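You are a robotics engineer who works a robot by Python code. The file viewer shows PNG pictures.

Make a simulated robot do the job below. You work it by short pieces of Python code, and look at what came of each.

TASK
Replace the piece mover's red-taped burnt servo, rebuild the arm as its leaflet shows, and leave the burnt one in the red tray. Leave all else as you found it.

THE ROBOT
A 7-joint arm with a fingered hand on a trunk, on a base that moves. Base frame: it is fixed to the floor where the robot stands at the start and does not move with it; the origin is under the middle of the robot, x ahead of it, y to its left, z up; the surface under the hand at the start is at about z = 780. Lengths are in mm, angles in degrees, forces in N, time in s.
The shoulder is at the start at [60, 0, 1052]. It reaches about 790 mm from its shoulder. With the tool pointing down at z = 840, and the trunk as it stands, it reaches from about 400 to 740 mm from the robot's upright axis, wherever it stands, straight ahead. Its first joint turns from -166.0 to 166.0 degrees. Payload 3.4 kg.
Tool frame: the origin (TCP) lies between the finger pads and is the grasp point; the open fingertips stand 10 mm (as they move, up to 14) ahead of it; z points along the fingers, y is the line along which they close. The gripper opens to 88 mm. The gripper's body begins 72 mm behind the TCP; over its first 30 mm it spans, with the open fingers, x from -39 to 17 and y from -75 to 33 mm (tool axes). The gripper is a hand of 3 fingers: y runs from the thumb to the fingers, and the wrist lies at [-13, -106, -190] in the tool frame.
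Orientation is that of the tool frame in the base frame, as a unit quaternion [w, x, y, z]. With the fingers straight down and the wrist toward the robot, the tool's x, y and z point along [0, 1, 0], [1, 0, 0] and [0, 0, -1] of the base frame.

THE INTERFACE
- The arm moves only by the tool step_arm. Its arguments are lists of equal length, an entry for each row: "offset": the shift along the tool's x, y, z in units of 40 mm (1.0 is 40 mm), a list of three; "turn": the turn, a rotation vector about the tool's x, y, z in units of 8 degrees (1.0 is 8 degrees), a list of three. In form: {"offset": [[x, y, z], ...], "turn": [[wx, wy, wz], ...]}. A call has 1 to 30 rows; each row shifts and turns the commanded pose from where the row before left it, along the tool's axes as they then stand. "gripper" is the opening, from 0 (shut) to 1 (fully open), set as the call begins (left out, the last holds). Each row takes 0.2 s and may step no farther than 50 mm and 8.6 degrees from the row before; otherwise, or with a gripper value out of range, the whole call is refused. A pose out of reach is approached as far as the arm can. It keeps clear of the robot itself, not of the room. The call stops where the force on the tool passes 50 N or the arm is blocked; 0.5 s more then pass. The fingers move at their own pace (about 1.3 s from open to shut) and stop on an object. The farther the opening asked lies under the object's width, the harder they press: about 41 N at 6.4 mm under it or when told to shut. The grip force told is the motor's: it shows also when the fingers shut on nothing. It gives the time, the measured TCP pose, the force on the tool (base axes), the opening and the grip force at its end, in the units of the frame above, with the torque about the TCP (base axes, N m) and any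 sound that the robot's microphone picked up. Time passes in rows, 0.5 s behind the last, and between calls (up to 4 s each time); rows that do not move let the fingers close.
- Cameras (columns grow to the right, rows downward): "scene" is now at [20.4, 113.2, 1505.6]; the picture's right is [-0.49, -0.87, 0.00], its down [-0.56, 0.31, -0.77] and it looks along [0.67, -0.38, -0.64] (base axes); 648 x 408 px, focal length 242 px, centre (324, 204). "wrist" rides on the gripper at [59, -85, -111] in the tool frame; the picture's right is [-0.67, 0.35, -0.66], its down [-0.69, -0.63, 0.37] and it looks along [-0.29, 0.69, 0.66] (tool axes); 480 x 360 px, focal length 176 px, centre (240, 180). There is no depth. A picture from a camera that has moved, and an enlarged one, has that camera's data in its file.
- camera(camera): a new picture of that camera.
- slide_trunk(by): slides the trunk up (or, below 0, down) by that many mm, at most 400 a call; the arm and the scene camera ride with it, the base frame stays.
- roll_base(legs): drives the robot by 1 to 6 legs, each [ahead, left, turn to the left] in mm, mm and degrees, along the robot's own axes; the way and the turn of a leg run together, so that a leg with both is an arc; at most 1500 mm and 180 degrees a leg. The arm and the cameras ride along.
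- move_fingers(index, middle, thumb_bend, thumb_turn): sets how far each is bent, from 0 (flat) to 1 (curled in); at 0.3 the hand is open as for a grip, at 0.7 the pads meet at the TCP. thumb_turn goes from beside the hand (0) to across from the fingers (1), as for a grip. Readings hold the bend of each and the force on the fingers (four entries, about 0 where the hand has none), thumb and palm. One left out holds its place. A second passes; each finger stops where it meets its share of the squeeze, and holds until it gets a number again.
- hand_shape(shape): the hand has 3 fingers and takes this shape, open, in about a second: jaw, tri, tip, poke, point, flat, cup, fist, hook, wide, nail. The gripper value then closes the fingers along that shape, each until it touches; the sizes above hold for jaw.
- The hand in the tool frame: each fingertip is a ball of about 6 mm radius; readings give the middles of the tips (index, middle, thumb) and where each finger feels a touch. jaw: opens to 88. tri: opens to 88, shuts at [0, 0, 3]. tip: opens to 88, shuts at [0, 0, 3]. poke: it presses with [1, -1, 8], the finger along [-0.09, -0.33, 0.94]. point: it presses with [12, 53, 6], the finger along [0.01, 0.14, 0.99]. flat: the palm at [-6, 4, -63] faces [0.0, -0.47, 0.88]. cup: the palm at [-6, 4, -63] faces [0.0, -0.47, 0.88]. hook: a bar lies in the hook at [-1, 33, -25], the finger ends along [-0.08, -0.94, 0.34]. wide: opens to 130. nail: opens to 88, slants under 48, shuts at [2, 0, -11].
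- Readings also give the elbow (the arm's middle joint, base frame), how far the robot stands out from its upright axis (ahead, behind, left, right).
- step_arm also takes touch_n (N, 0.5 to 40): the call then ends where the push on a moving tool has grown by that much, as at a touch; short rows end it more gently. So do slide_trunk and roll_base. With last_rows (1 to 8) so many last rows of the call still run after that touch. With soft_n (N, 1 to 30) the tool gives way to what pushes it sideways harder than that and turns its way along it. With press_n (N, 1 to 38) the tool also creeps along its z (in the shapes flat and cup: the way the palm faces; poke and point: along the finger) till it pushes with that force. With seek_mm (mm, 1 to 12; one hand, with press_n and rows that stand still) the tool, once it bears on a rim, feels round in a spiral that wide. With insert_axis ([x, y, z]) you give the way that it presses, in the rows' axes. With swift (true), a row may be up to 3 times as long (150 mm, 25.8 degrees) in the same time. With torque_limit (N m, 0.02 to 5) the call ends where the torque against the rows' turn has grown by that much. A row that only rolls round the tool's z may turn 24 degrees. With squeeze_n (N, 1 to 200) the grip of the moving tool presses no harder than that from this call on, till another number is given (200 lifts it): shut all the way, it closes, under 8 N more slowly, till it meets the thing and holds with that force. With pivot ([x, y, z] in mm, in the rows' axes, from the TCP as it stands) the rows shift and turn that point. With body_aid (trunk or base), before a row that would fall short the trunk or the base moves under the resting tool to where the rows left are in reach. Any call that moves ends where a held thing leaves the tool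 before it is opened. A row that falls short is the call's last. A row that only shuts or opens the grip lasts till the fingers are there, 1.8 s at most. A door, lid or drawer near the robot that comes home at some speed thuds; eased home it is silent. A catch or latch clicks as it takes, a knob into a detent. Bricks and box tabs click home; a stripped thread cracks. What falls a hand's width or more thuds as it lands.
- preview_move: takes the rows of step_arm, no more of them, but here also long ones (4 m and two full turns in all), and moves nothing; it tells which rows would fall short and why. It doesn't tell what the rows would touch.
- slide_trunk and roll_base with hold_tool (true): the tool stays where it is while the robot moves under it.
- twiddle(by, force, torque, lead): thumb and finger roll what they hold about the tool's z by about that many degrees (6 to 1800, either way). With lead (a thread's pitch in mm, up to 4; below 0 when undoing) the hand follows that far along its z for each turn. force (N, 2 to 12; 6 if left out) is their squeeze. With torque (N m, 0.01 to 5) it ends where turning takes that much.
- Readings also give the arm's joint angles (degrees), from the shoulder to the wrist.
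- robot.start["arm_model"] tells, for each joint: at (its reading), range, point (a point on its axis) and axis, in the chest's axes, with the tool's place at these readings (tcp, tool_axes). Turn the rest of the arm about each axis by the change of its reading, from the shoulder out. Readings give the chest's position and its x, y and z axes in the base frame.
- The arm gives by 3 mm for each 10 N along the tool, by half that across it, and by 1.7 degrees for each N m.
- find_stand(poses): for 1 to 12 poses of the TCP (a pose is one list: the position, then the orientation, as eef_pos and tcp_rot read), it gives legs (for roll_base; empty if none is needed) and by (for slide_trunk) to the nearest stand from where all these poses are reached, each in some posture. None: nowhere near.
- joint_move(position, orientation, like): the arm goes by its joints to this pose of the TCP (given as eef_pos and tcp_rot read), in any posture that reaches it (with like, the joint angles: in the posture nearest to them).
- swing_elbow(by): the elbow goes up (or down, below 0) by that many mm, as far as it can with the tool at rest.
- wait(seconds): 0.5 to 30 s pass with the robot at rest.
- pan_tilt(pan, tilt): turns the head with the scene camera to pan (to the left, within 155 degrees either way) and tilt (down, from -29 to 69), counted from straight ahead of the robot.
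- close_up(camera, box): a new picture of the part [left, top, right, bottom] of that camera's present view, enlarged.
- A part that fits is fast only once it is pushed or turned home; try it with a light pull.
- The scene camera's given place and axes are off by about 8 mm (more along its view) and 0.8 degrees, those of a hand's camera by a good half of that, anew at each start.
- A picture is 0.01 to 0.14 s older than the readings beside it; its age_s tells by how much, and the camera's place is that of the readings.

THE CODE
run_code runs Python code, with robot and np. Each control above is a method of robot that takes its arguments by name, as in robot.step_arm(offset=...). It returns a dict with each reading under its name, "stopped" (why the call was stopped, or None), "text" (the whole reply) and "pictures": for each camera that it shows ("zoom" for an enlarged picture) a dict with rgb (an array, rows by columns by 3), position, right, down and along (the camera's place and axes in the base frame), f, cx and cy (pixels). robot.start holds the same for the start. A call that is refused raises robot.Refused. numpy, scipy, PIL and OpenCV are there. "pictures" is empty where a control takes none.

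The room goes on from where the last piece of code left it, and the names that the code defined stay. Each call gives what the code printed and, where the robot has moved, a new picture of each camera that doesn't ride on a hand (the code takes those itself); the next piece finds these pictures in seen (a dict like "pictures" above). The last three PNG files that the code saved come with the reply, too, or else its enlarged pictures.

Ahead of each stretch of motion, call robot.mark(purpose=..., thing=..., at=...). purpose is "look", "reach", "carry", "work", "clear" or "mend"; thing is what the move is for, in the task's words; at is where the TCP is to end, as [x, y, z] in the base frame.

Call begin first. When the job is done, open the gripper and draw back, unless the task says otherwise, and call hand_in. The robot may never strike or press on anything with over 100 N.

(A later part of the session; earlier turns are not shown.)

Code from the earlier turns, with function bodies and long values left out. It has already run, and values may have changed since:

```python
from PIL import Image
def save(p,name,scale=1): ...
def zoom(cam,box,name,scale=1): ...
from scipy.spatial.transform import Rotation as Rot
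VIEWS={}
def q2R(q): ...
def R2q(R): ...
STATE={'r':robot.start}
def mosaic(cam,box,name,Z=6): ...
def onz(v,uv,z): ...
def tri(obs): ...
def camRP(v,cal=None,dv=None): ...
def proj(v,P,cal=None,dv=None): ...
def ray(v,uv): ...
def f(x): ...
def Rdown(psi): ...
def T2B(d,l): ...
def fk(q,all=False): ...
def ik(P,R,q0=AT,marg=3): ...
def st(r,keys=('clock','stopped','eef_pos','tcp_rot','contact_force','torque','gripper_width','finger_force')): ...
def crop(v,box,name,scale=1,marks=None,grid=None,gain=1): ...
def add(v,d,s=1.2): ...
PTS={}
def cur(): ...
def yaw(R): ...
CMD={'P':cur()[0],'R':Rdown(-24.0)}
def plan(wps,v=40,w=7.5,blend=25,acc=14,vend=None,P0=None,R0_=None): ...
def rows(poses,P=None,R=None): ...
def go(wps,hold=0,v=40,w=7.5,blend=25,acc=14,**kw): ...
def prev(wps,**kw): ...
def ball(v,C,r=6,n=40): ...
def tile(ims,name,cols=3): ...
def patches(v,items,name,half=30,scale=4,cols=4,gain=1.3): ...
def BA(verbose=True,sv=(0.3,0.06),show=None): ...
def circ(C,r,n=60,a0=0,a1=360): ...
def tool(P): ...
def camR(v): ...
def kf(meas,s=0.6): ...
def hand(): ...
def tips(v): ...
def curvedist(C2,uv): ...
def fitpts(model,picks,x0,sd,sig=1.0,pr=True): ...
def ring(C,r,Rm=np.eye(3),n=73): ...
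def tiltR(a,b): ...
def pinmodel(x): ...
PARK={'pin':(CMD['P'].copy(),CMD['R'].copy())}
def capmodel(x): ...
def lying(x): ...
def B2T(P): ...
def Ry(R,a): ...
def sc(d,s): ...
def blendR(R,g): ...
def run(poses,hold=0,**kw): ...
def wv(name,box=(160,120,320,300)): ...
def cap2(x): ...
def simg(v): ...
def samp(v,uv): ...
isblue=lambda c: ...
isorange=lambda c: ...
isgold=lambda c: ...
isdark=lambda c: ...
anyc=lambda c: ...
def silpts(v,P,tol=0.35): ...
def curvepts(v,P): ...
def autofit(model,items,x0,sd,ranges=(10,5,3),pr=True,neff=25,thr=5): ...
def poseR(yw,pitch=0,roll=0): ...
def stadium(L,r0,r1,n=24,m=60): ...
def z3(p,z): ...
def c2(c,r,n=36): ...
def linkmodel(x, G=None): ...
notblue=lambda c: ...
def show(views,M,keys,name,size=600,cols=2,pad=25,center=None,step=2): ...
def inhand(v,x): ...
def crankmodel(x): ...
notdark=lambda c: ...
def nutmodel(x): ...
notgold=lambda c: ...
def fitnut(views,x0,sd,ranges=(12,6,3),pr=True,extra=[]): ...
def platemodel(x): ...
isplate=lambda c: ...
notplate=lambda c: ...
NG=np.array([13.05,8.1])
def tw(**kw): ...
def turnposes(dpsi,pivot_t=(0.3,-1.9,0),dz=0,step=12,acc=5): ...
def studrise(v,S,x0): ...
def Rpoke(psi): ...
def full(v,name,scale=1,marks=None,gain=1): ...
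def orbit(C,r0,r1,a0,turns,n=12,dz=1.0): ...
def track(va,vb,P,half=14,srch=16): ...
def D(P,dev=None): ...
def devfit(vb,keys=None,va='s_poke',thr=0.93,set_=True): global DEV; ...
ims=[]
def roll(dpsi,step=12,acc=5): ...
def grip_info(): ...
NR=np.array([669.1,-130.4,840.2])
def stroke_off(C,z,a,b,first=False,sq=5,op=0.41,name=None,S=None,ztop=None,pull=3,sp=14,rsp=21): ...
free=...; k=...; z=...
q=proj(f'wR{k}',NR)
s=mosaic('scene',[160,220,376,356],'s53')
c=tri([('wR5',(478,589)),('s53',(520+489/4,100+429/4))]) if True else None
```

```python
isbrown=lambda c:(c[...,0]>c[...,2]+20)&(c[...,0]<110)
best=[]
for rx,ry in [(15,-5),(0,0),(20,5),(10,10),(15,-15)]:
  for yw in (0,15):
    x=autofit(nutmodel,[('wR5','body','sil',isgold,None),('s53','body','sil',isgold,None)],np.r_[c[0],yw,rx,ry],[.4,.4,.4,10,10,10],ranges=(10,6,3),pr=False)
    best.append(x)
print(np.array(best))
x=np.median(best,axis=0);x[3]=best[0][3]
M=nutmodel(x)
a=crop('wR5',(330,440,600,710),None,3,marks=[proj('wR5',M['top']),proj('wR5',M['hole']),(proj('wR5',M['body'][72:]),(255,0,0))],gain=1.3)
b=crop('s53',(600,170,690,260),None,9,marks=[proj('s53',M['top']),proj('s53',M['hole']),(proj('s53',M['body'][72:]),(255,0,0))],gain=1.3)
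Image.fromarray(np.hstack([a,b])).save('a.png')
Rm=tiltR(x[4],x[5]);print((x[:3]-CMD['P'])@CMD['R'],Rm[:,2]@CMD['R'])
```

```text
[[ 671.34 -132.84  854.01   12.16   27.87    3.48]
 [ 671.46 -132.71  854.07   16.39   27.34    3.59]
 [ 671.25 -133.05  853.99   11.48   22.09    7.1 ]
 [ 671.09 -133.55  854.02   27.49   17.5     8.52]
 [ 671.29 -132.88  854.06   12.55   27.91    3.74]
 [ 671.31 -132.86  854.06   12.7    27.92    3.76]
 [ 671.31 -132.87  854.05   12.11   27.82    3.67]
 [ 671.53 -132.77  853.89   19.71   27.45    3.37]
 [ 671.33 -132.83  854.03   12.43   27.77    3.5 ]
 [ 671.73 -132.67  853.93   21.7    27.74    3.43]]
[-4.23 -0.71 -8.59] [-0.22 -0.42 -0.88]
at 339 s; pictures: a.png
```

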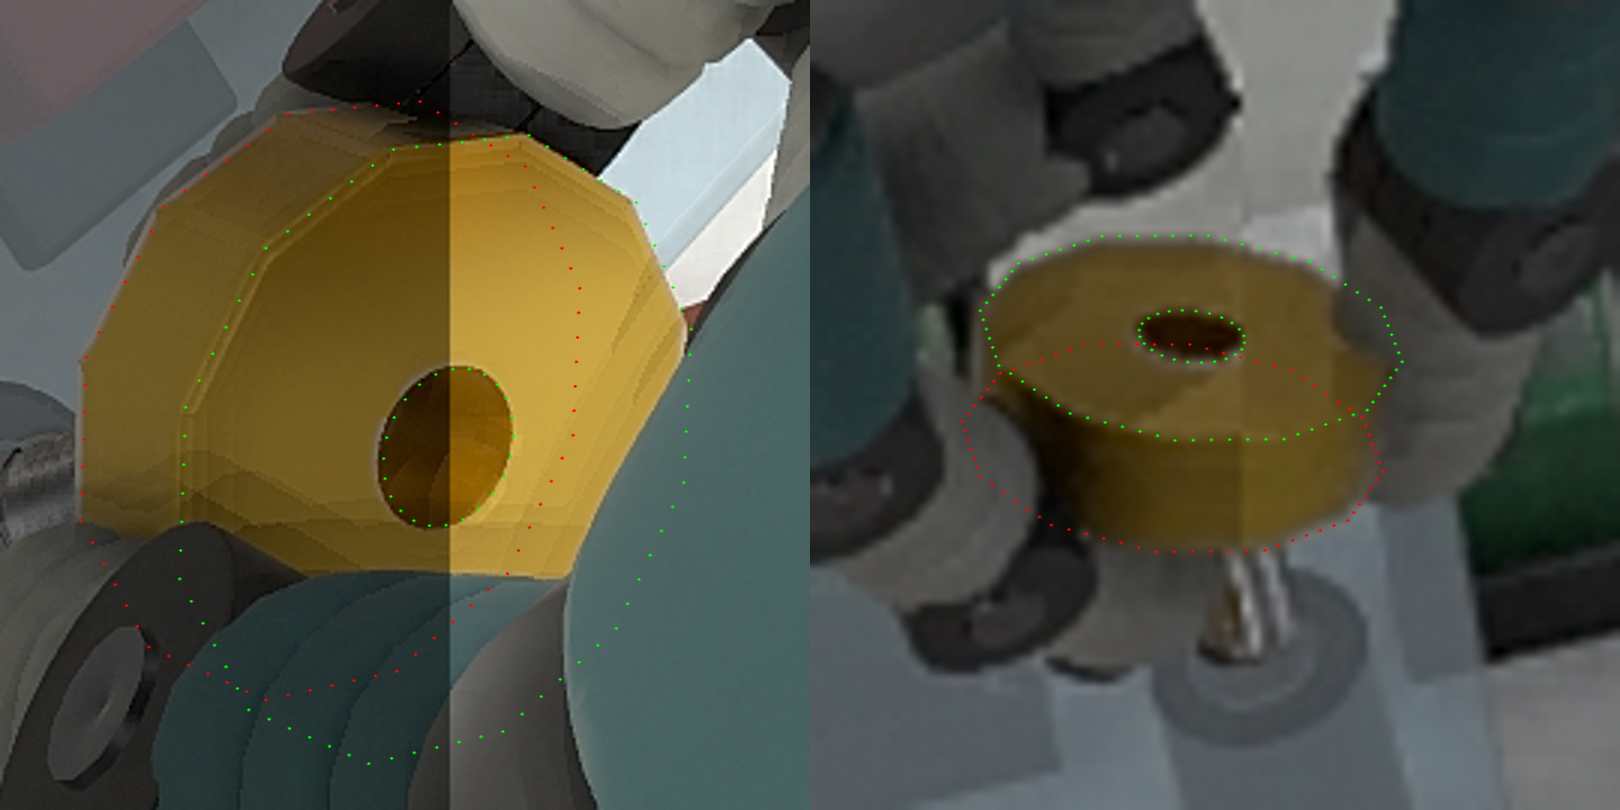

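```python
print(T2B(700,30))
PN=np.array(T2B(700,30))[:2]
robot.mark(purpose='carry',thing='right rear thumb nut',at=[float(PN[0]),float(PN[1]),791.5])
P0=CMD['P'].copy()
r=go([(P0+[0,0,14],None),(np.r_[P0[:2]*.35+PN*.65,856],Rdown(10)),(np.r_[PN,806],Rdown(-20))],v=22,w=7,acc=5,blend=[8,30])
grip_info();v=wv('w54');full('w54','a.png',gain=1.3)
```

```text
[ 652.13 -256.17]
t 343.4 stop: None | P [ 653.6 -257.   805.2] est [ 653.27 -256.82  805.38] yaw -19.70 tilt [0.12 0.23] err [ 1.47 -0.83 -0.8 ] F [ 0.4  0.3 -0.3] T [0.02, 0.02, -0.01] w 12.9 ff 2.7
  >> ['touch: [[1.9, 13.0, -9.0], -, [-0.1, -10.9, -2.0]]']
   tips [1.2, 7.9, 1.3] [0.3, -13.0, 1.2] touch [[1.9, 13.0, -9.0], None, [-0.1, -10.9, -2.0]] ff 2.0 0.0 J [44.6, 57.9, 41.3, 89.9, -69.0, 14.9, 30.1]
at 343 s; pictures: scene, a.png
```

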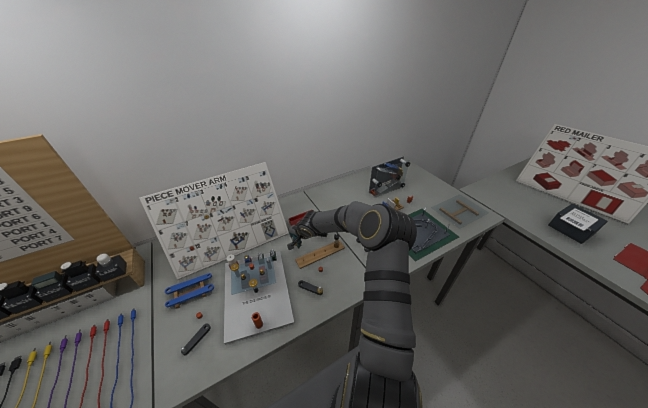

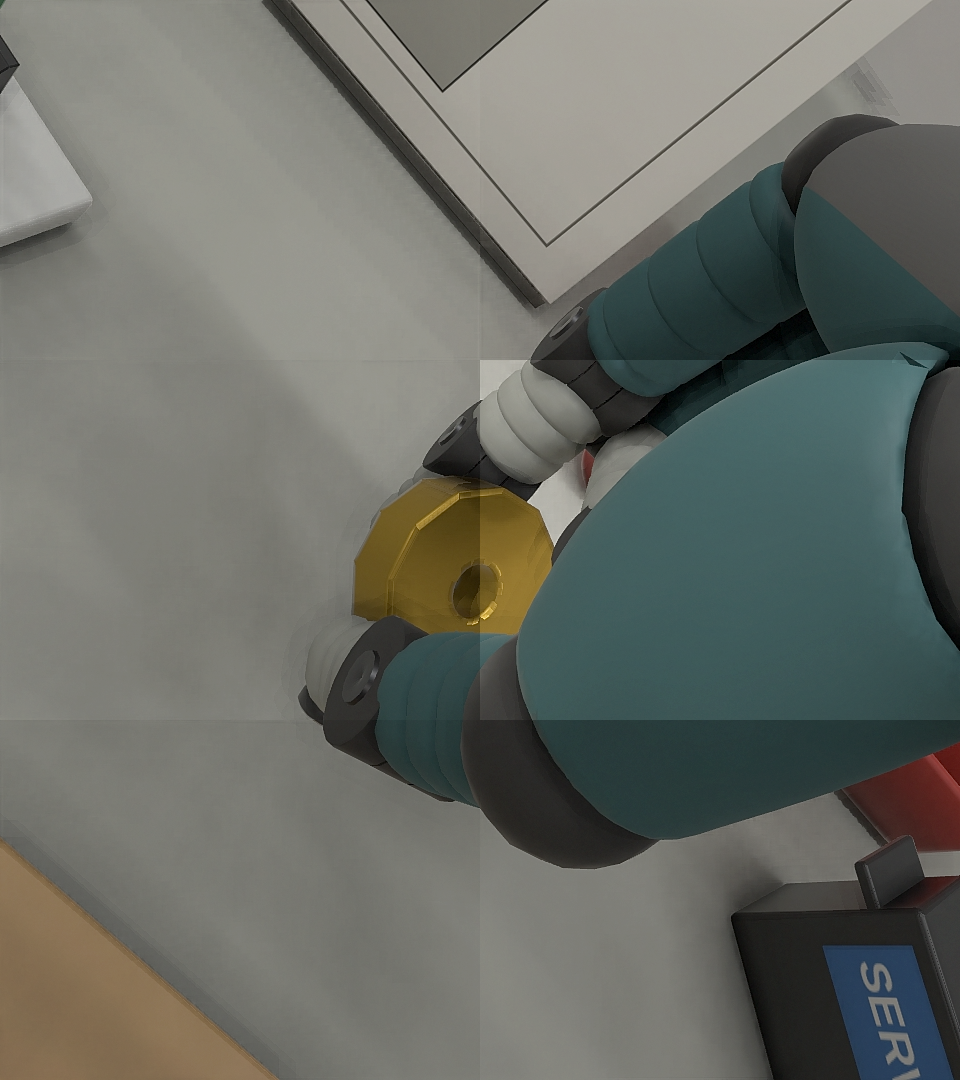

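```python
r=go([(np.r_[CMD['P'][:2],791.0],None)],v=8,acc=4,touch_n=2.5)
robot.mark(purpose='clear',thing='right rear thumb nut',at=[float(CMD['P'][0]),float(CMD['P'][1]),830])
r=run([],hold=1,gripper=0.25);grip_info()
r=run([],hold=1,gripper=0.42);grip_info()
v=wv('w55');full('w55','a.png',gain=1.3)
```

```text
t 344.6 stop: None | P [ 653.  -256.4  791.8] est [ 653.1  -256.63  791.25] yaw -19.70 tilt [0.06 0.32] err [-0.15  0.33  0.8 ] F [-0.1 -0.6  0.1] T [0.0, 0.01, 0.01] w 12.9 ff 2.6
  >> ['touch: [[1.7, 12.1, -9.1], -, [-0.1, -11.6, -1.8]]']
t 345.9 stop: None | P [ 653.  -256.5  792. ] est [ 653.08 -256.6   791.43] yaw -19.70 tilt [0.12 0.23] err [-0.1   0.13  0.75] F [-0.23 -0.21 -0.2 ] T [0.01, 0.02, 0.01] w 21.7 ff 0.1
   tips [1.0, 14.0, 3.5] [-0.3, -15.6, 1.9] touch None ff 0.2 0.0 J [42.4, 58.9, 38.1, 89.3, -70.4, 12.6, 32.3] 
t 346.9 stop: None | P [ 653.  -256.4  791.7] est [ 653.06 -256.56  791.49] yaw -19.70 tilt [0.22 0.29] err [-0.08  0.2   0.27] F [ 0.1  -0.24 -0.09] T [0.0, 0.03, 0.0] w 38.2 ff 0.0
   tips [1.7, 24.4, 3.3] [-0.7, -24.8, 2.3] touch None ff 0.0 0.0 J [42.4, 58.9, 38.0, 89.3, -70.5, 12.6, 32.4]
at 347 s; pictures: scene, a.png
```

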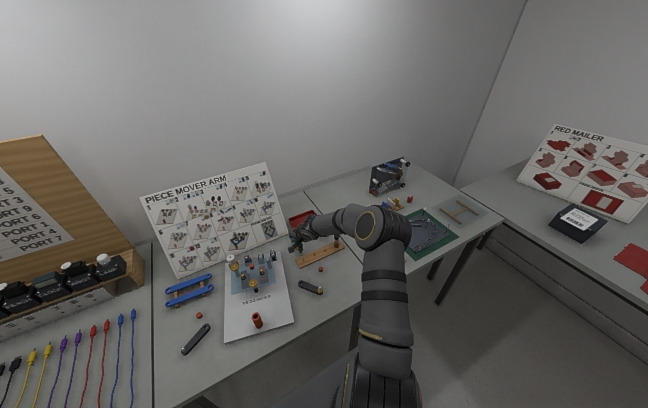

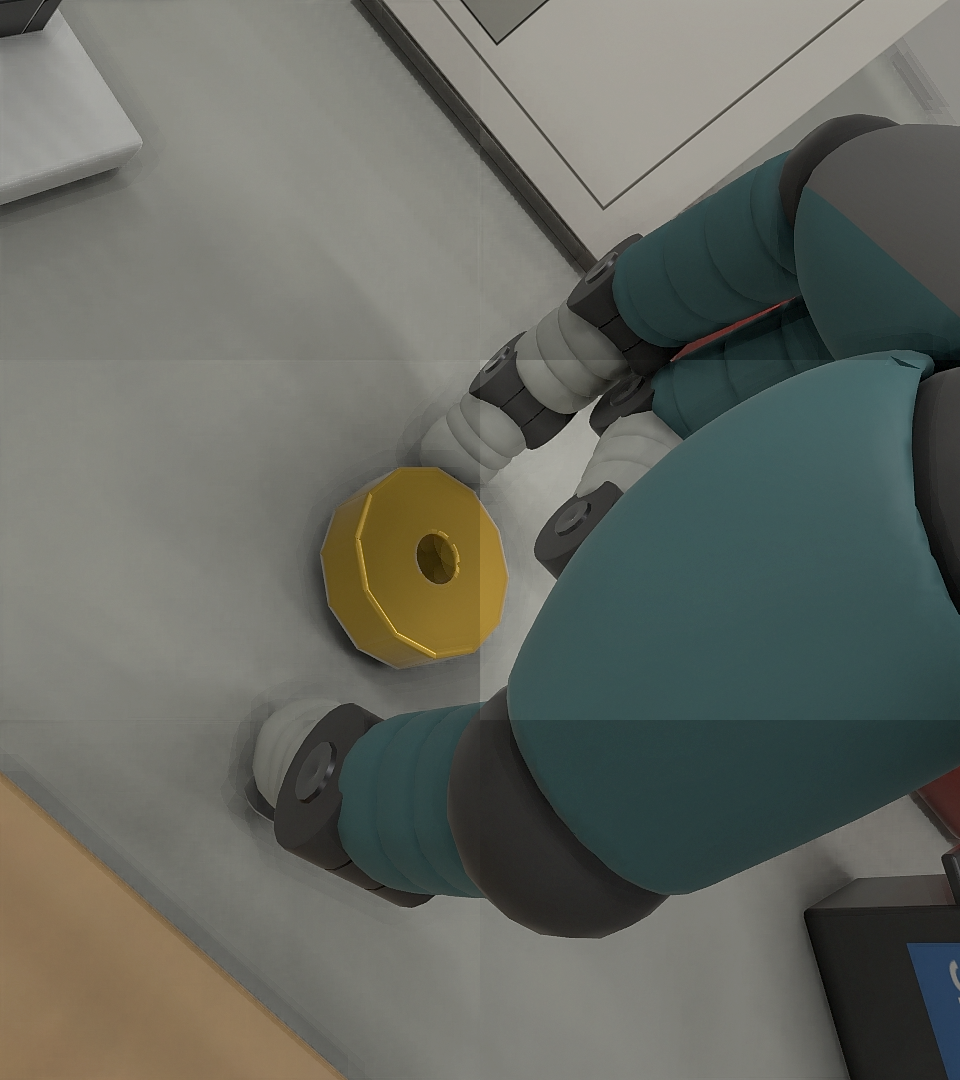

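```python
def ontx(v,uv,x):
    V=VIEWS[v];o,d=ray(v,np.array(uv,float));o=(o-V['tcp'])@V['R'];d=d@V['R'];return o+d*(x-o[0])/d[0]
crop('w55',(400,240,660,500),'a.png',4,grid=20,gain=1.5)
for nm,uv in [('dip',(497,357)),('pip',(602,266)),('thumb',(314,770))]:
    print(nm,[ontx('w55',uv,x).round(1) for x in (5,7,9)])
print(fitnut(['w55'],[655,-258,790,0,0,0],[5,5,4,10,.1,.1]))
crop('w55',(220,660,480,920),'b.png',4,grid=20,gain=1.5)
```

```text
dip [array([ 5. , 38.8, -1.1]), array([ 7. , 34.1, -5.3]), array([ 9. , 29.4, -9.6])]
pip [array([  5. ,  50.2, -18.3]), array([  7. ,  45. , -21.9]), array([  9. ,  39.9, -25.4])]
thumb [array([  5. , -31.3,  -8.9]), array([  7. , -33. , -12.8]), array([  9. , -34.8, -16.8])]
nut [ 656.14 -259.1   789.52   27.51    0.      0.  ] 7.7
[ 656.14 -259.1   789.52   27.51    0.      0.  ]
at 347 s; pictures: a.png, b.png
```

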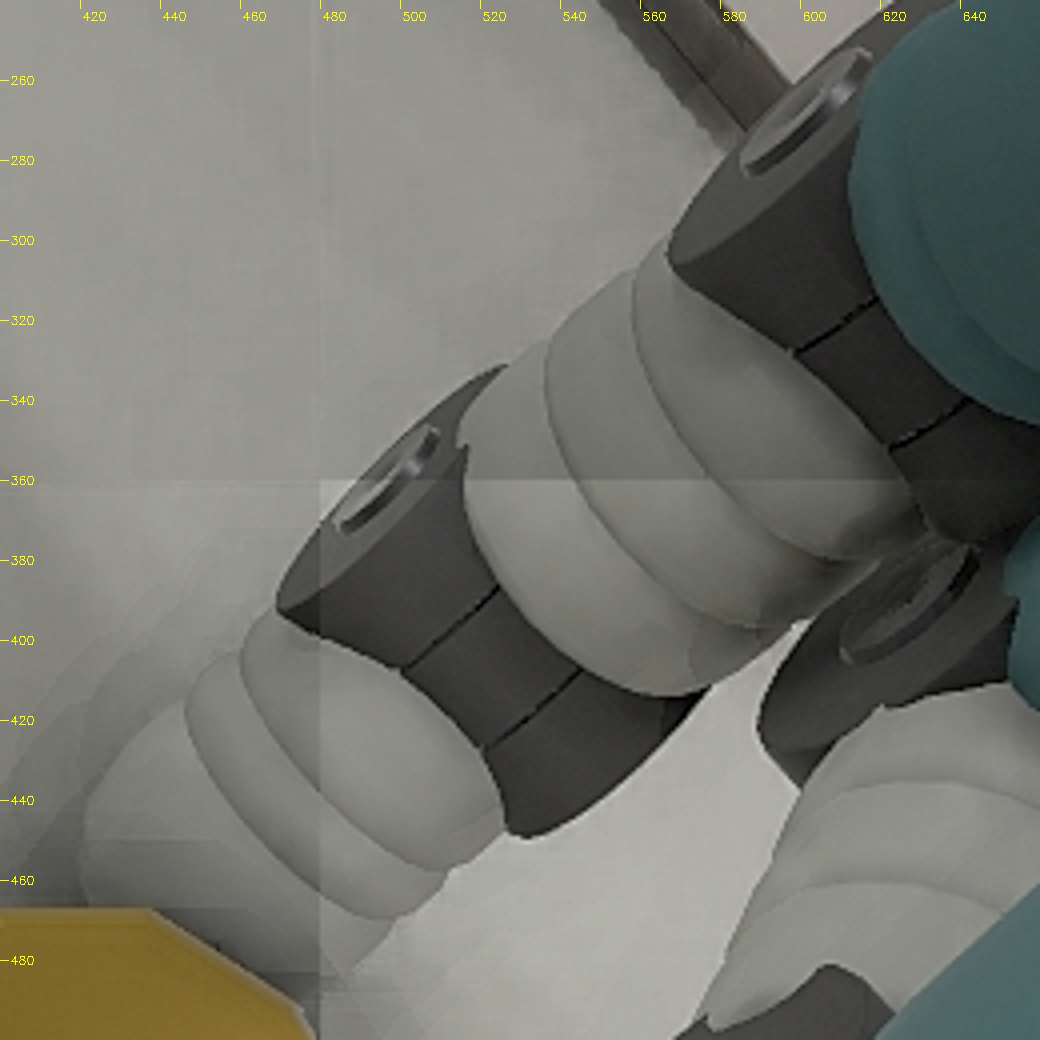

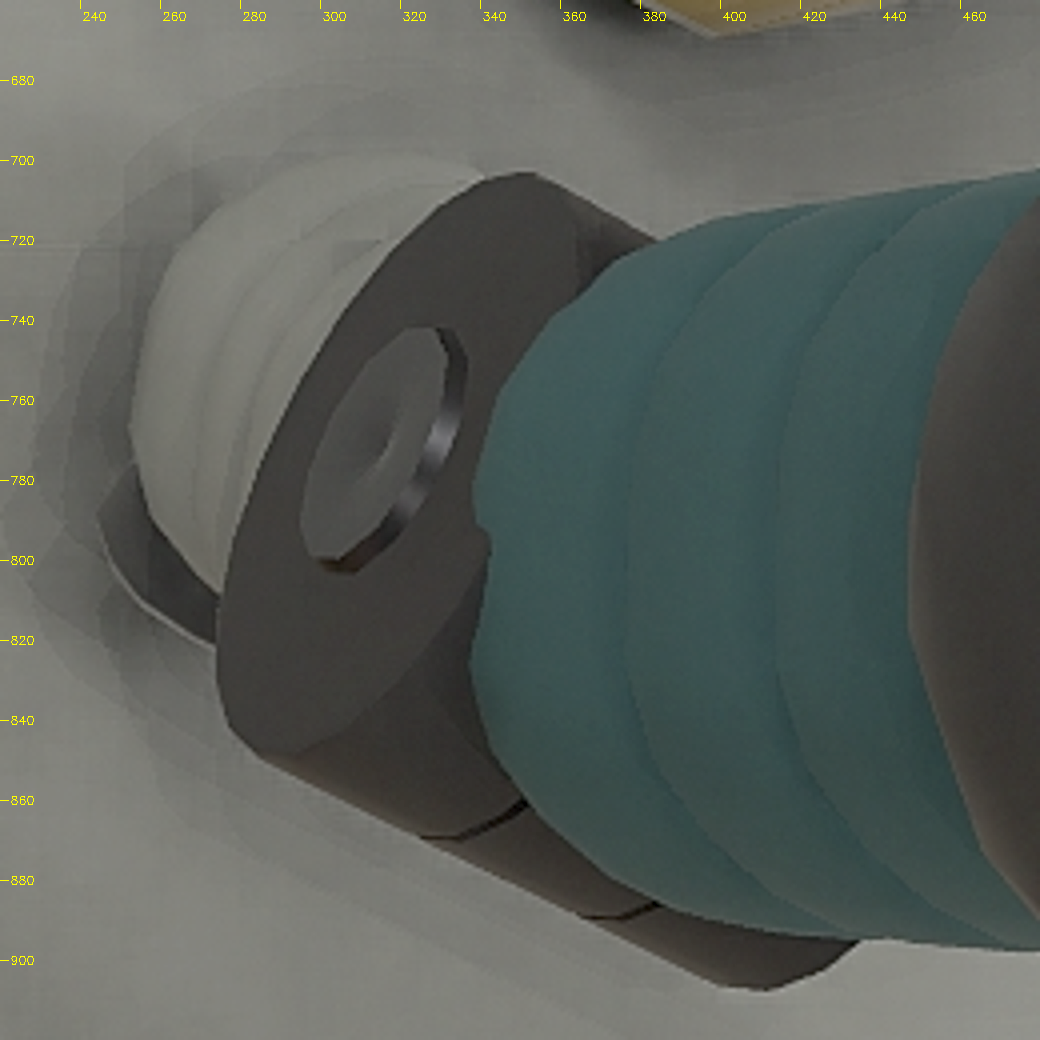

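```python
PARK['nutR']=np.array([656.1,-259.1,789.5])
NF=D(PTS['studF']);print(NF)
robot.mark(purpose='reach',thing='front thumb nut',at=[float(NF[0]),float(NF[1]),839.6])
P0=CMD['P'].copy()
r=go([(np.r_[P0[:2],830],None),(np.r_[P0[:2]*.8+NF[:2]*.2,872],Rdown(-40)),(np.r_[NF[:2],874],Rdown(-97)),(np.r_[NF[:2],859],Rdown(-97))],v=42,w=8.2,blend=[20,30,12],gripper=0.41)
v=wv('w56');xs=studrise('w56',PTS['studF'],[NF[0],NF[1],839.7,0,0,0]);print(xs)
full('w56','a.png',marks=[proj('w56',NF)])
s=mosaic('scene',[160,220,376,356],'s56');full(s,'b.png')
print(fitnut(['w55','s56'],[655,-258,790,0,0,0],[5,5,4,10,.1,.1]))
```

```text
[640.55 -39.47 841.96]
t 350.9 stop: None | P [640.6 -39.  858.8] est [640.59 -39.09 858.84] yaw -97.11 tilt [-0.25 -0.33] err [ 0.05  0.47 -0.2 ] F [0.1 0.8 0.6] T [0.02, -0.02, 0.03] w 36.8 ff 0.1
(np.float64(839.8616051221193), np.float64(24.014312373841765), array([639.85, -39.75,   1.98]))
nut [ 656.14 -259.1   789.52   27.51    0.      0.  ] 7.7
[ 656.14 -259.1   789.52   27.51    0.      0.  ]
at 351 s; pictures: scene, a.png, b.png
```

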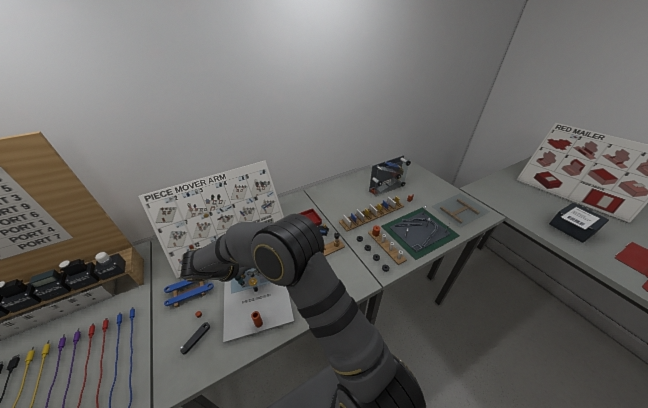

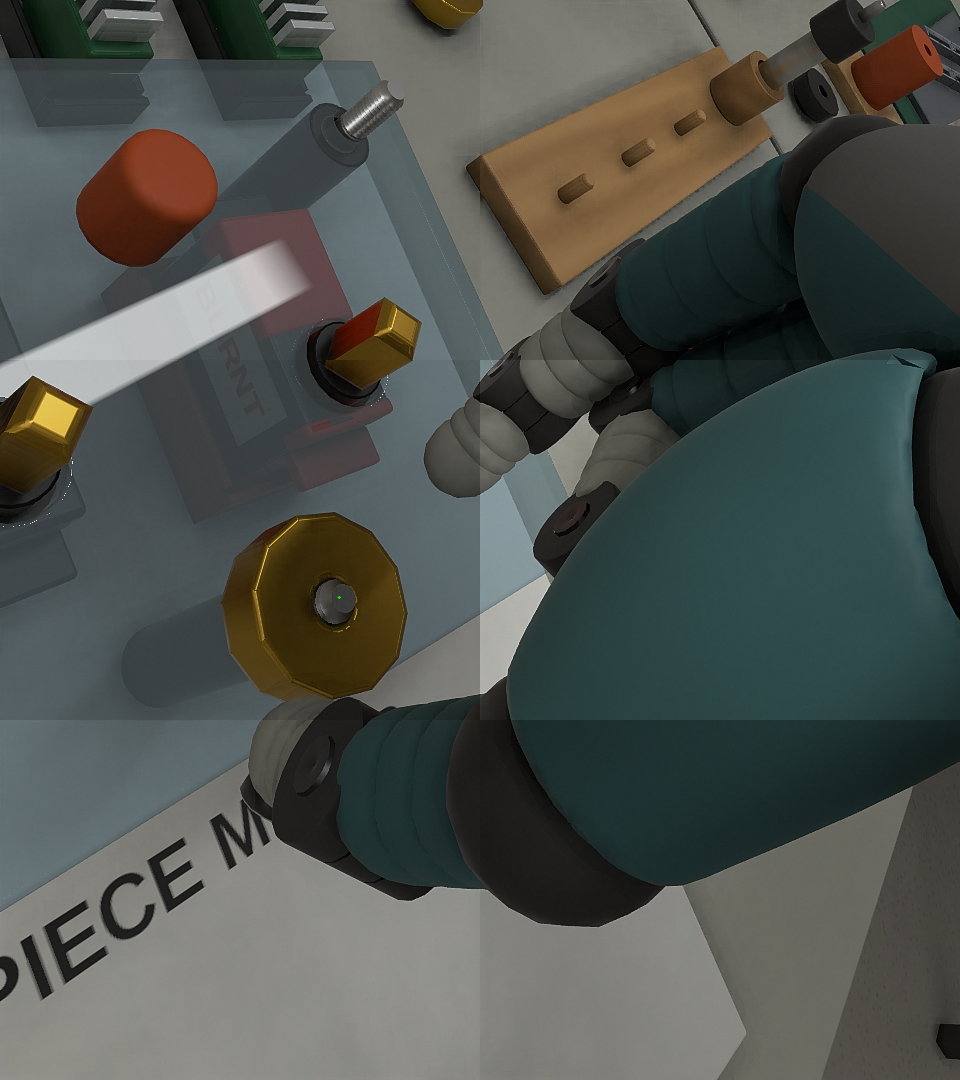

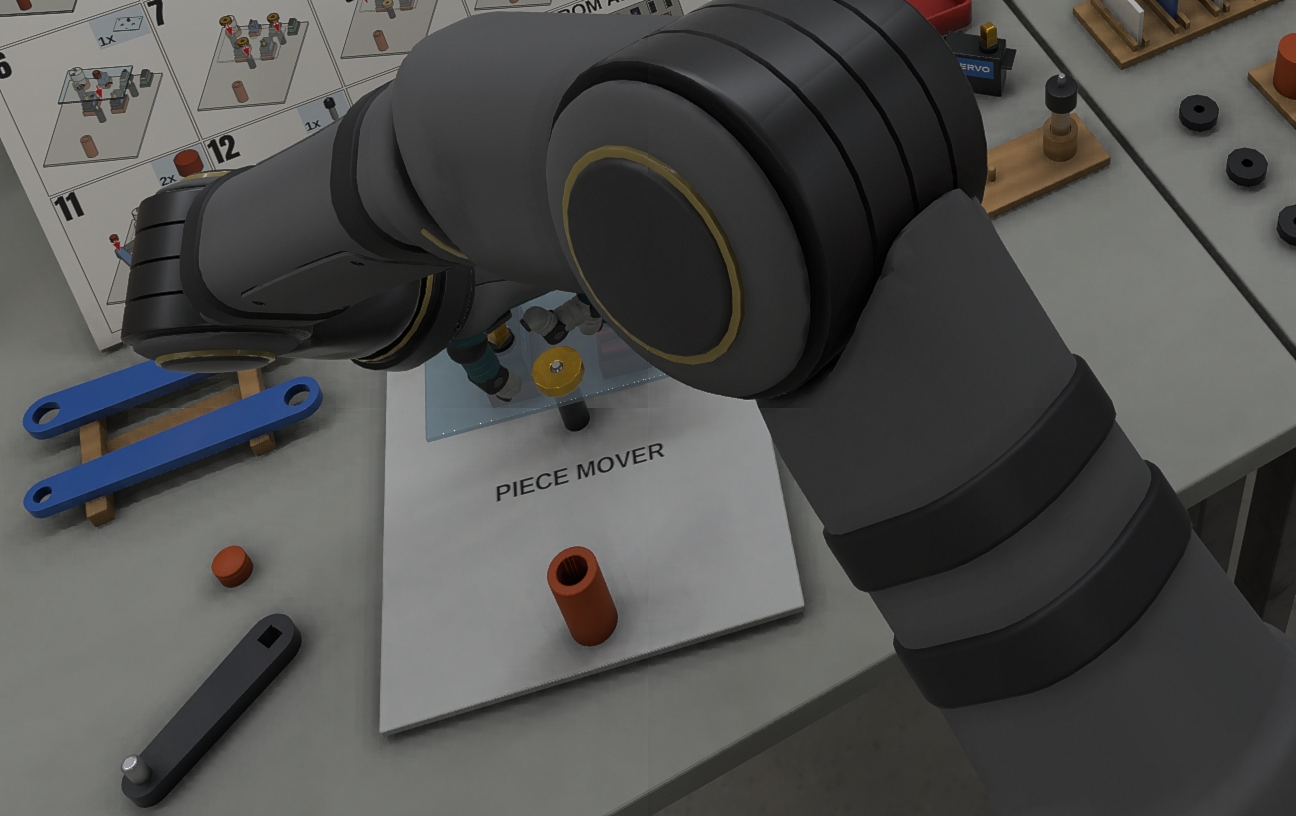

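```python
def back(C,z,a,op=0.41,lift=6,rsp=21):
    """open, lift a little, roll to psi=a, come down again"""
    P0,R0=CMD['P'].copy(),CMD['R'];d=a-yaw(R0);sg=np.sign(d);Pu=np.r_[C[:2],z+lift]
    Rz=lambda R,q:R@Rot.from_rotvec([0,0,-np.radians(q)]).as_matrix()
    ps=[(P0*.6+Pu*.4,R0),(Pu,Rz(R0,4*sg))]
    CMD['P'],CMD['R']=ps[-1];ps+=roll(d-11*sg,rsp,9);CMD['P'],CMD['R']=P0,R0
    ps+=[(np.r_[C[:2],z+lift*.35],Rdown(a-1.5*sg)),(np.r_[C[:2],z],Rdown(a))]
    r=run(ps,gripper=op);assert not r['stopped'];return r
def turn(d,sq,pull=0,sp=14,**kw):
    r=run([],hold=1,gripper=0,squeeze_n=sq)
    assert 14<r['gripper_width']<27.5,r['gripper_width']
    ps=roll(d,sp,6);P0,R1=ps[-1]
    r=run(ps+([(P0+[0,0,pull*q],R1) for q in (.5,1)] if pull else []),**kw);grip_info();return r
def nutlook(name,C,ztop,S):
    wv(name)
    if ztop<843.7:
        zt,yw,xs=studrise(name,S,[C[0],C[1],ztop,0,0,0]);print('   RISE top %.2f yaw %.1f'%(zt,yw%30),xs[:2]);return zt,yw%30
    x=fitnut([name],[C[0],C[1],ztop,0,0,0],[1,1,.3,10,.1,.1],pr=False);print('   NUT',x);return ztop,x[3]%30
near=lambda yw,a:a+((yw-a+15)%30-15)
CF=np.array([640.1,-39.6])
r=go([(np.r_[CF,839.7],Rdown(-96))],v=12,acc=5,touch_n=4);assert not r['stopped']
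robot.mark(purpose='work',thing='front thumb nut',at=[640.1,-39.6,843])
r=turn(180,7,sp=12)
zt,yw=nutlook('wF0',CF,840.3,PTS['studF'])
full('wF0','a.png',gain=1.2)
```

```text
t 352.5 stop: None | P [640.4 -40.2 840.5] est [640.2  -39.79 839.96] yaw -96.31 tilt [ 0.23 -0.01] err [ 0.3 -0.6  0.8] F [0.7 0.1 0.7] T [0.03, 0.0, 0.0] w 37.1 ff 0.1
t 353.9 stop: None | P [640.8 -39.8 840.9] est [640.2  -39.79 839.96] yaw -96.31 tilt [ 0.23 -0.01] err [ 0.6  -0.01  0.94] F [-1.43  0.08  3.7 ] T [-0.02, -0.02, 0.0] w 7.9 ff 7.2
  >> ['touch: [[0.7, 11.4, 4.7], -, [0.2, -13.7, 2.8]]']
Traceback (most recent call last):
  File "code114", line 23, in <module>
    r=turn(180,7,sp=12)
  File "code114", line 11, in turn
    assert 14<r['gripper_width']<27.5,r['gripper_width']
           ^^^^^^^^^^^^^^^^^^^^^^^^^^
AssertionError: 7.9
at 354 s; pictures: scene
```

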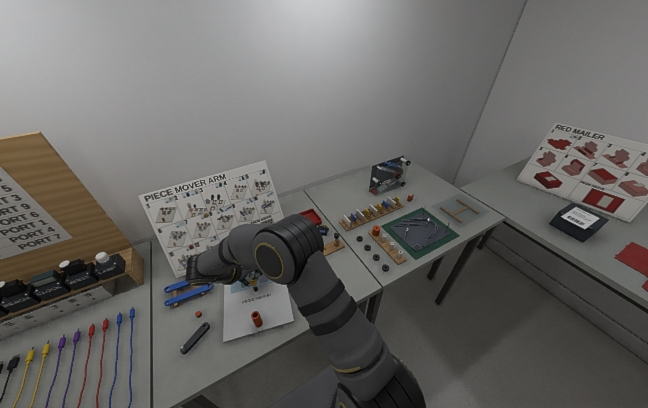

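```python
grip_info();hand();wv('wF0');crop('wF0',(260,400,620,760),'a.png',3,gain=1.3,marks=[proj('wF0',tips('wF0'))])
s=mosaic('scene',[230,260,302,306],'s57');full(s,'b.png',2,gain=1.3)
```

```text
tips [-0.4, 11.3, 4.5] [-0.1, -14.1, 3.3] touch [[0.7, 11.4, 4.7], None, [0.2, -13.7, 2.8]] ff 8.2 0.0 J [-7.6, 44.5, 24.9, 92.9, -59.3, 69.3, 134.0] 
{'shape': 'tip', 'bend': [0.63, 0.94, 0.64, 1.0], 'finger forces': [8.2, 0.0, 0.0, 0.0, 6.9, 0.0], 'fingertips': [[-0.4, 11.3, 4.5], [-7.5, -3.6, -40.5], [-0.1, -14.1, 3.3]], 'joint angles': [-7.6, 44.5, 24.9, 92.9, -59.3, 69.3, 134.0], "joints allow a turn about the tool's z of": [80.0, -360.0], 'trunk travel left (down, up)': [-525.0, 65.0]}
at 354 s; pictures: a.png, b.png
```

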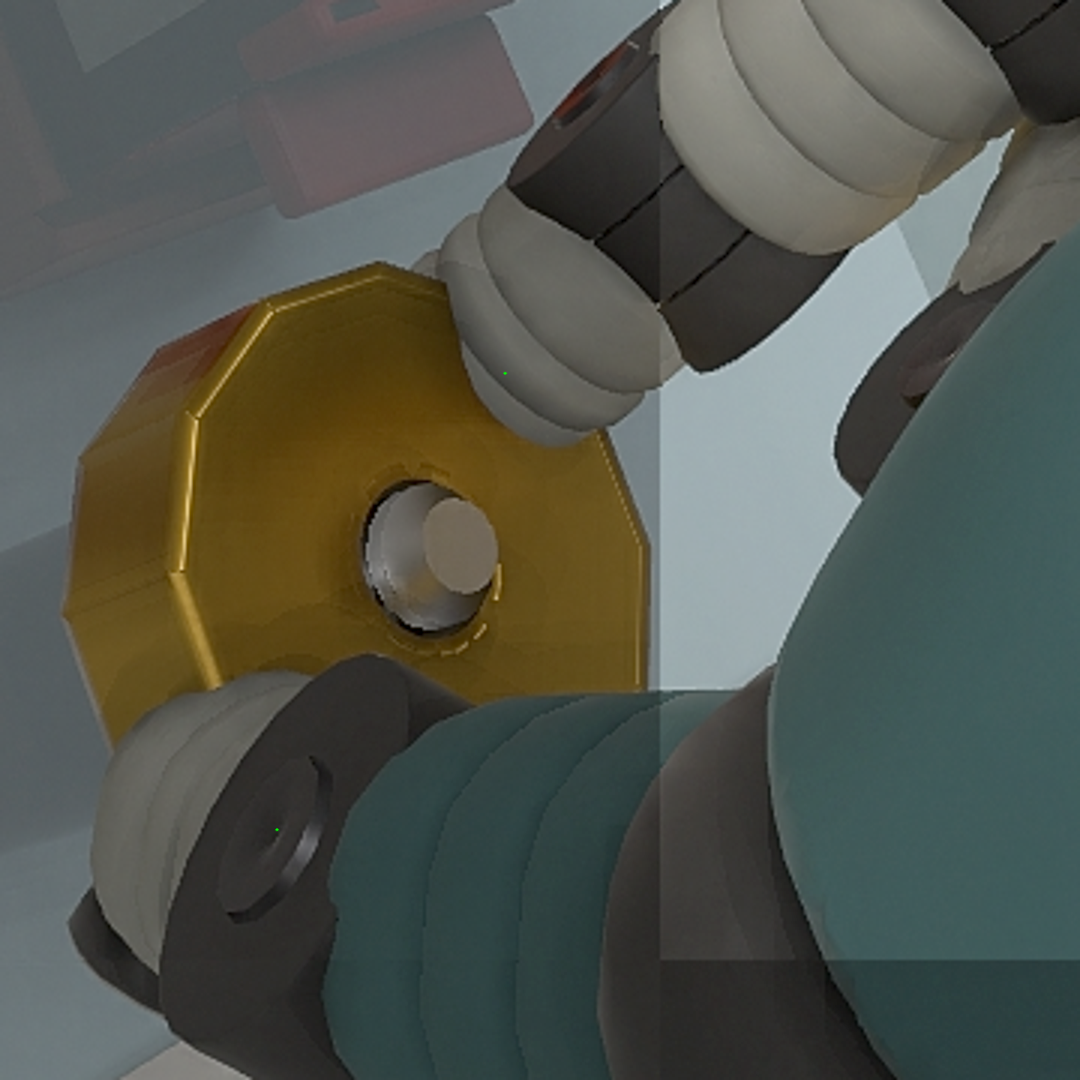

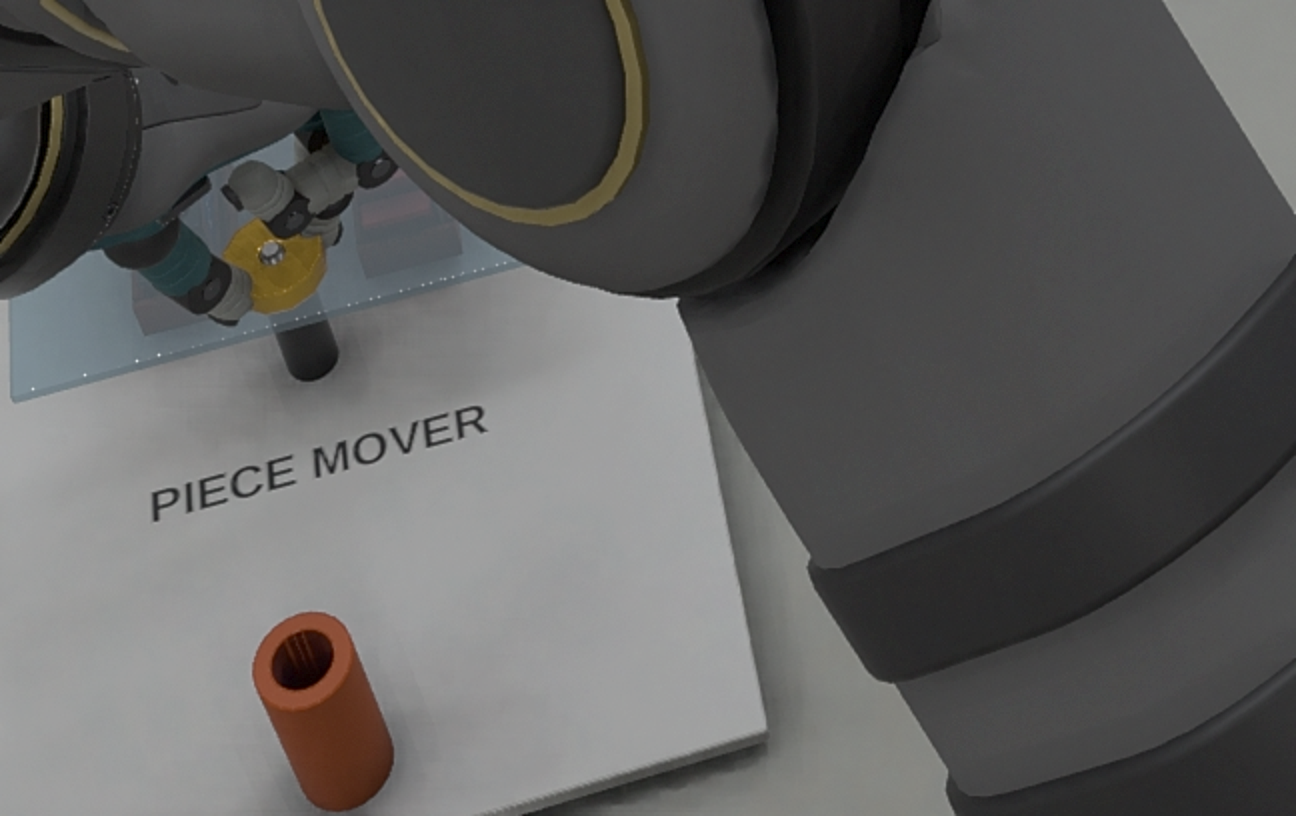

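```python
r=run([(CMD['P']+[0,0,1.0],CMD['R'])]);
r=run(roll(180,12,5));grip_info()
zt,yw=nutlook('wF0',CF,840.3,PTS['studF'])
crop('wF0',(260,400,620,760),'a.png',3,gain=1.3)
```

```text
t 354.9 stop: None | P [641.3 -40.  841. ] est [640.47 -39.84 840.97] yaw -96.31 tilt [ 0.23 -0.01] err [ 1.1  -0.21  0.04] F [-1.6 -0.6  0.6] T [0.11, -0.18, 0.06] w 7.0 ff 7.4
  >> ['touch: [[0.2, 11.1, 3.5], -, [-0.7, -12.7, 3.1]]']
t 358.9 stop: None | P [640.4 -39.4 841.3] est [640.47 -39.84 840.97] yaw 83.81 tilt [-0.22  0.13] err [-0.07  0.44  0.33] F [1.3 3.4 2.1] T [0.04, 0.01, 0.03] w 6.7 ff 6.9
  >> ['touch: [[-1.1, 13.1, 4.8], -, [-0.8, -12.4, 3.5]]']
   tips [-0.1, 13.2, 5.9] [-0.7, -12.0, 2.6] touch [[-1.1, 13.1, 4.8], None, [-0.8, -12.4, 3.5]] ff 10.7 0.0 J [2.9, 49.6, 5.1, 78.4, -146.0, -68.5, 55.7] 
   RISE top 843.02 yaw 13.9 [641.61 -39.09]
at 359 s; pictures: scene, a.png
```

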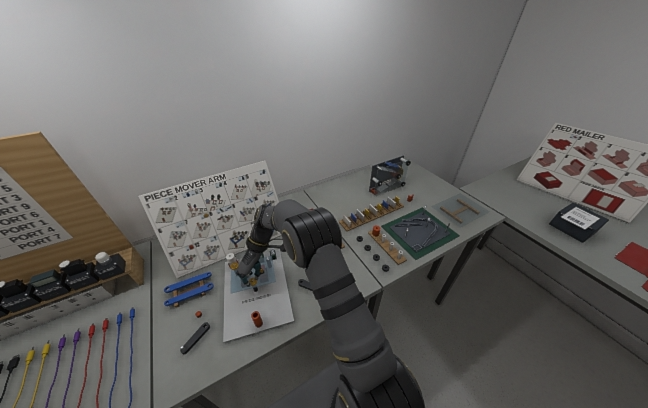

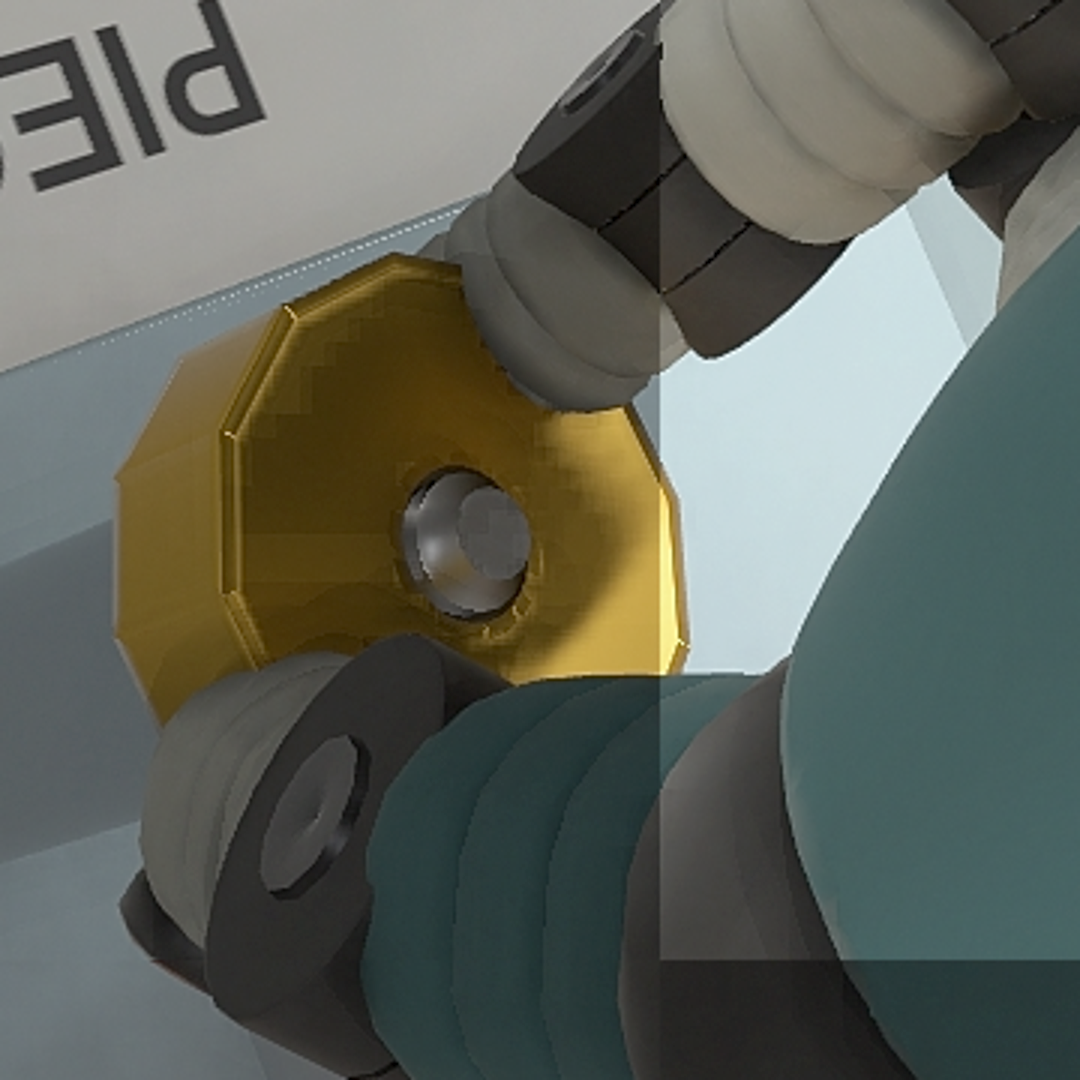

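```python
def rise2(v,S,C,ztop):
    """nut top from the offset between hole rim and stud tip; tries several starts"""
    V=VIEWS[v];best=None
    xn=fitnut([v],[C[0],C[1],ztop,0,0,0],[1.5,1.5,.05,10,.05,.05],pr=False)
    out=[]
    for dz in(-1,0,1):
        q=onz(v,proj(v,xn[:3]),ztop+dz)  # where the axis would be, if the top were dz higher
        xs=autofit(lambda x:dict(c=np.r_[x[:2],S[2]]+z3(c2([0,0],1.97,24),0)),[(v,'c','curve',anyc,None)],q[:2],[1,1],ranges=(3,2,2),pr=False)
        P=np.r_[xs,S[2]]+z3(c2([0,0],1.97,24),0);uv=proj(v,P);n=uv-uv.mean(0);n/=np.linalg.norm(n,axis=1)[:,None]
        cc=samp(v,uv[:,None]+n[:,None]*np.array([-1.5,1.5])[None,:,None]);sc=np.median(np.linalg.norm(cc[:,0]-cc[:,1],axis=1))
        o,d=ray(v,proj(v,xn[:3]));t=((xs-o[:2])@d[:2])/(d[:2]@d[:2]);out.append((round(float(sc),1),round(float(o[2]+t*d[2]),2)))
    return xn[3]%30,out
print(rise2('wF0',PTS['studF'],CF,840.3),rise2('w56',PTS['studF'],CF,839.8))
zt=840.3
for i in range(1,4):
    back(CF,zt-0.2,-97)
    r=turn(180,3.5);zt+=0.49
    wv(f'wF{i}');print('   ',zt,rise2(f'wF{i}',PTS['studF'],CF,zt))
ims=[]
for i in range(4):
    q=proj(f'wF{i}',np.r_[CF,841]);ims.append(crop(f'wF{i}',(q[0]-130,q[1]-130,q[0]+130,q[1]+130),None,2,gain=1.3)[:516,:516])
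Image.fromarray(np.vstack([np.hstack(ims[:2]),np.hstack(ims[2:])])).save('a.png')
```

```text
(np.float64(11.654099951361736), [(7.1, 839.32), (34.0, 840.32), (5.7, 841.75)]) (np.float64(25.270149751223553), [(31.8, 839.53), (29.7, 839.86), (29.8, 839.87)])
t 362.7 stop: None | P [641.  -39.1 840.6] est [640.95 -39.13 840.57] yaw -97.11 tilt [-0.12 -0.11] err [0.9 0.5 0.5] F [ 0.2  0.  -0.3] T [0.0, 0.01, 0.0] w 36.8 ff 0.0
t 363.6 stop: None | P [640.8 -39.2 841. ] est [640.88 -39.16 840.78] yaw -97.11 tilt [-0.12 -0.11] err [-0.15 -0.07  0.43] F [-0.22  0.05  1.3 ] T [0.05, 0.01, -0.04] w 21.6 ff 0.0
t 367.3 stop: None | P [641.  -39.4 840.9] est [640.99 -39.38 840.89] yaw 83.23 tilt [0.01 0.11] err [ 0.12 -0.24  0.12] F [-0.5  0.1 -0.8] T [0.03, 0.04, 0.0] w 14.9 ff 4.0
  >> ['touch: [[-0.6, 13.3, 3.0], -, [-0.1, -11.5, 2.3]]']
   tips [-0.6, 12.9, 3.4] [-0.4, -13.0, 2.2] touch [[-0.6, 13.3, 3.0], None, [-0.1, -11.5, 2.3]] ff 4.1 0.0 J [-2.3, 49.5, -2.4, 78.8, -139.9, -69.7, 52.9] 
    840.79 (np.float64(8.13133760559579), [(44.5, 840.84), (44.0, 840.85), (6.6, 842.16)])
t 370.8 stop: None | P [639.1 -41.1 841.5] est [639.2  -40.96 841.41] yaw -97.00 tilt [ 0. -0.] err [-1.   -1.5   0.91] F [-0.8  0.9  1.1] T [0.02, 0.02, -0.01] w 33.8 ff 0.0
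t 372.0 stop: None | P [639.2 -41.3 841.9] est [639.2  -41.12 841.65] yaw -97.00 tilt [-0.01 -0.11] err [ 0.   -0.34  0.49] F [-0.2  -0.72  1.41] T [-0.2, -0.02, 0.0] w 13.3 ff 3.2
  >> ['touch: [[-0.1, 11.1, 3.5], -, [-0.1, -12.8, 2.7]]']
Traceback (most recent call last):
  File "code117", line 17, in <module>
    r=turn(180,3.5);zt+=0.49
  File "code114", line 11, in turn
    assert 14<r['gripper_width']<27.5,r['gripper_width']
           ^^^^^^^^^^^^^^^^^^^^^^^^^^
AssertionError: 13.3
at 372 s; pictures: scene, 1046_zoom.png, 1047_zoom.png, 1048_zoom.png
```

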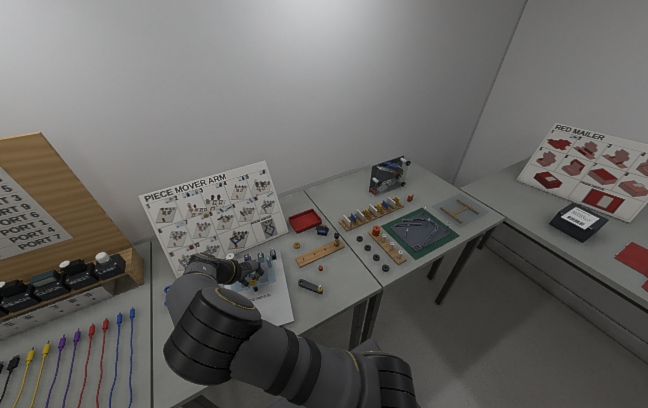

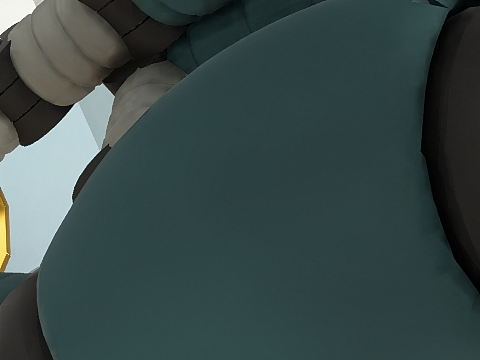

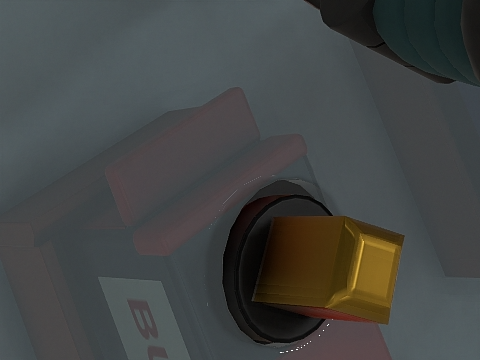

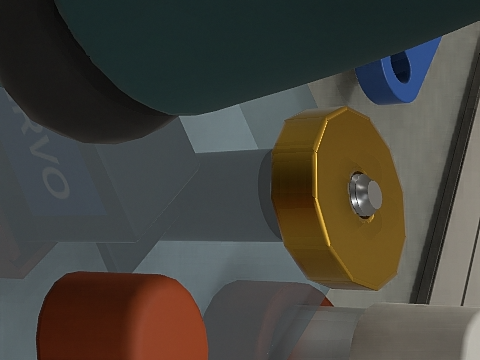

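```python
grip_info()
s=mosaic('scene',[260,220,332,266],'s58');
p,e=tri([('w55',(437,558)),('s58',proj('s58',np.array([654,-256,789.])))]);print(p,e)
q=proj('s58',p);b=crop('s58',(q[0]-45,q[1]-45,q[0]+45,q[1]+45),None,8,grid=10)
x=fitnut(['w55','s58'],np.r_[p,0,0,0],[3,3,4,10,.1,.1]);M=nutmodel(x)
a=crop('w55',(300,440,540,680),None,3,marks=[proj('w55',M['top']),(proj('w55',M['body'][72:]),(255,0,0))])
b=crop('s58',(q[0]-45,q[1]-45,q[0]+45,q[1]+45),None,8,marks=[proj('s58',M['top']),(proj('s58',M['body'][72:]),(255,0,0))])
Image.fromarray(np.hstack([a[:712],b[:712]])).save('a.png')
wv('wF2a');print(rise2('wF2a',PTS['studF'],CF,840.8));crop('wF2a',(260,400,620,760),'b.png',3,gain=1.3,marks=[proj('wF2a',tips('wF2a'))])
```

```text
tips [-0.1, 12.2, 3.9] [-0.3, -15.8, 2.3] touch [[-0.1, 11.1, 3.5], None, [-0.1, -12.8, 2.7]] ff 3.1 0.1 J [-56.3, 49.6, -39.5, 92.6, -9.4, 52.5, 105.7] 
[ 651.73 -253.33  796.86] [2.48, 2.48]
nut [ 657.08 -259.76  790.85    9.6     0.      0.  ] 27.4
(np.float64(7.309173942398669), [(63.5, 840.69), (66.8, 840.8), (4.7, 841.66)])
at 372 s; pictures: a.png, b.png
```

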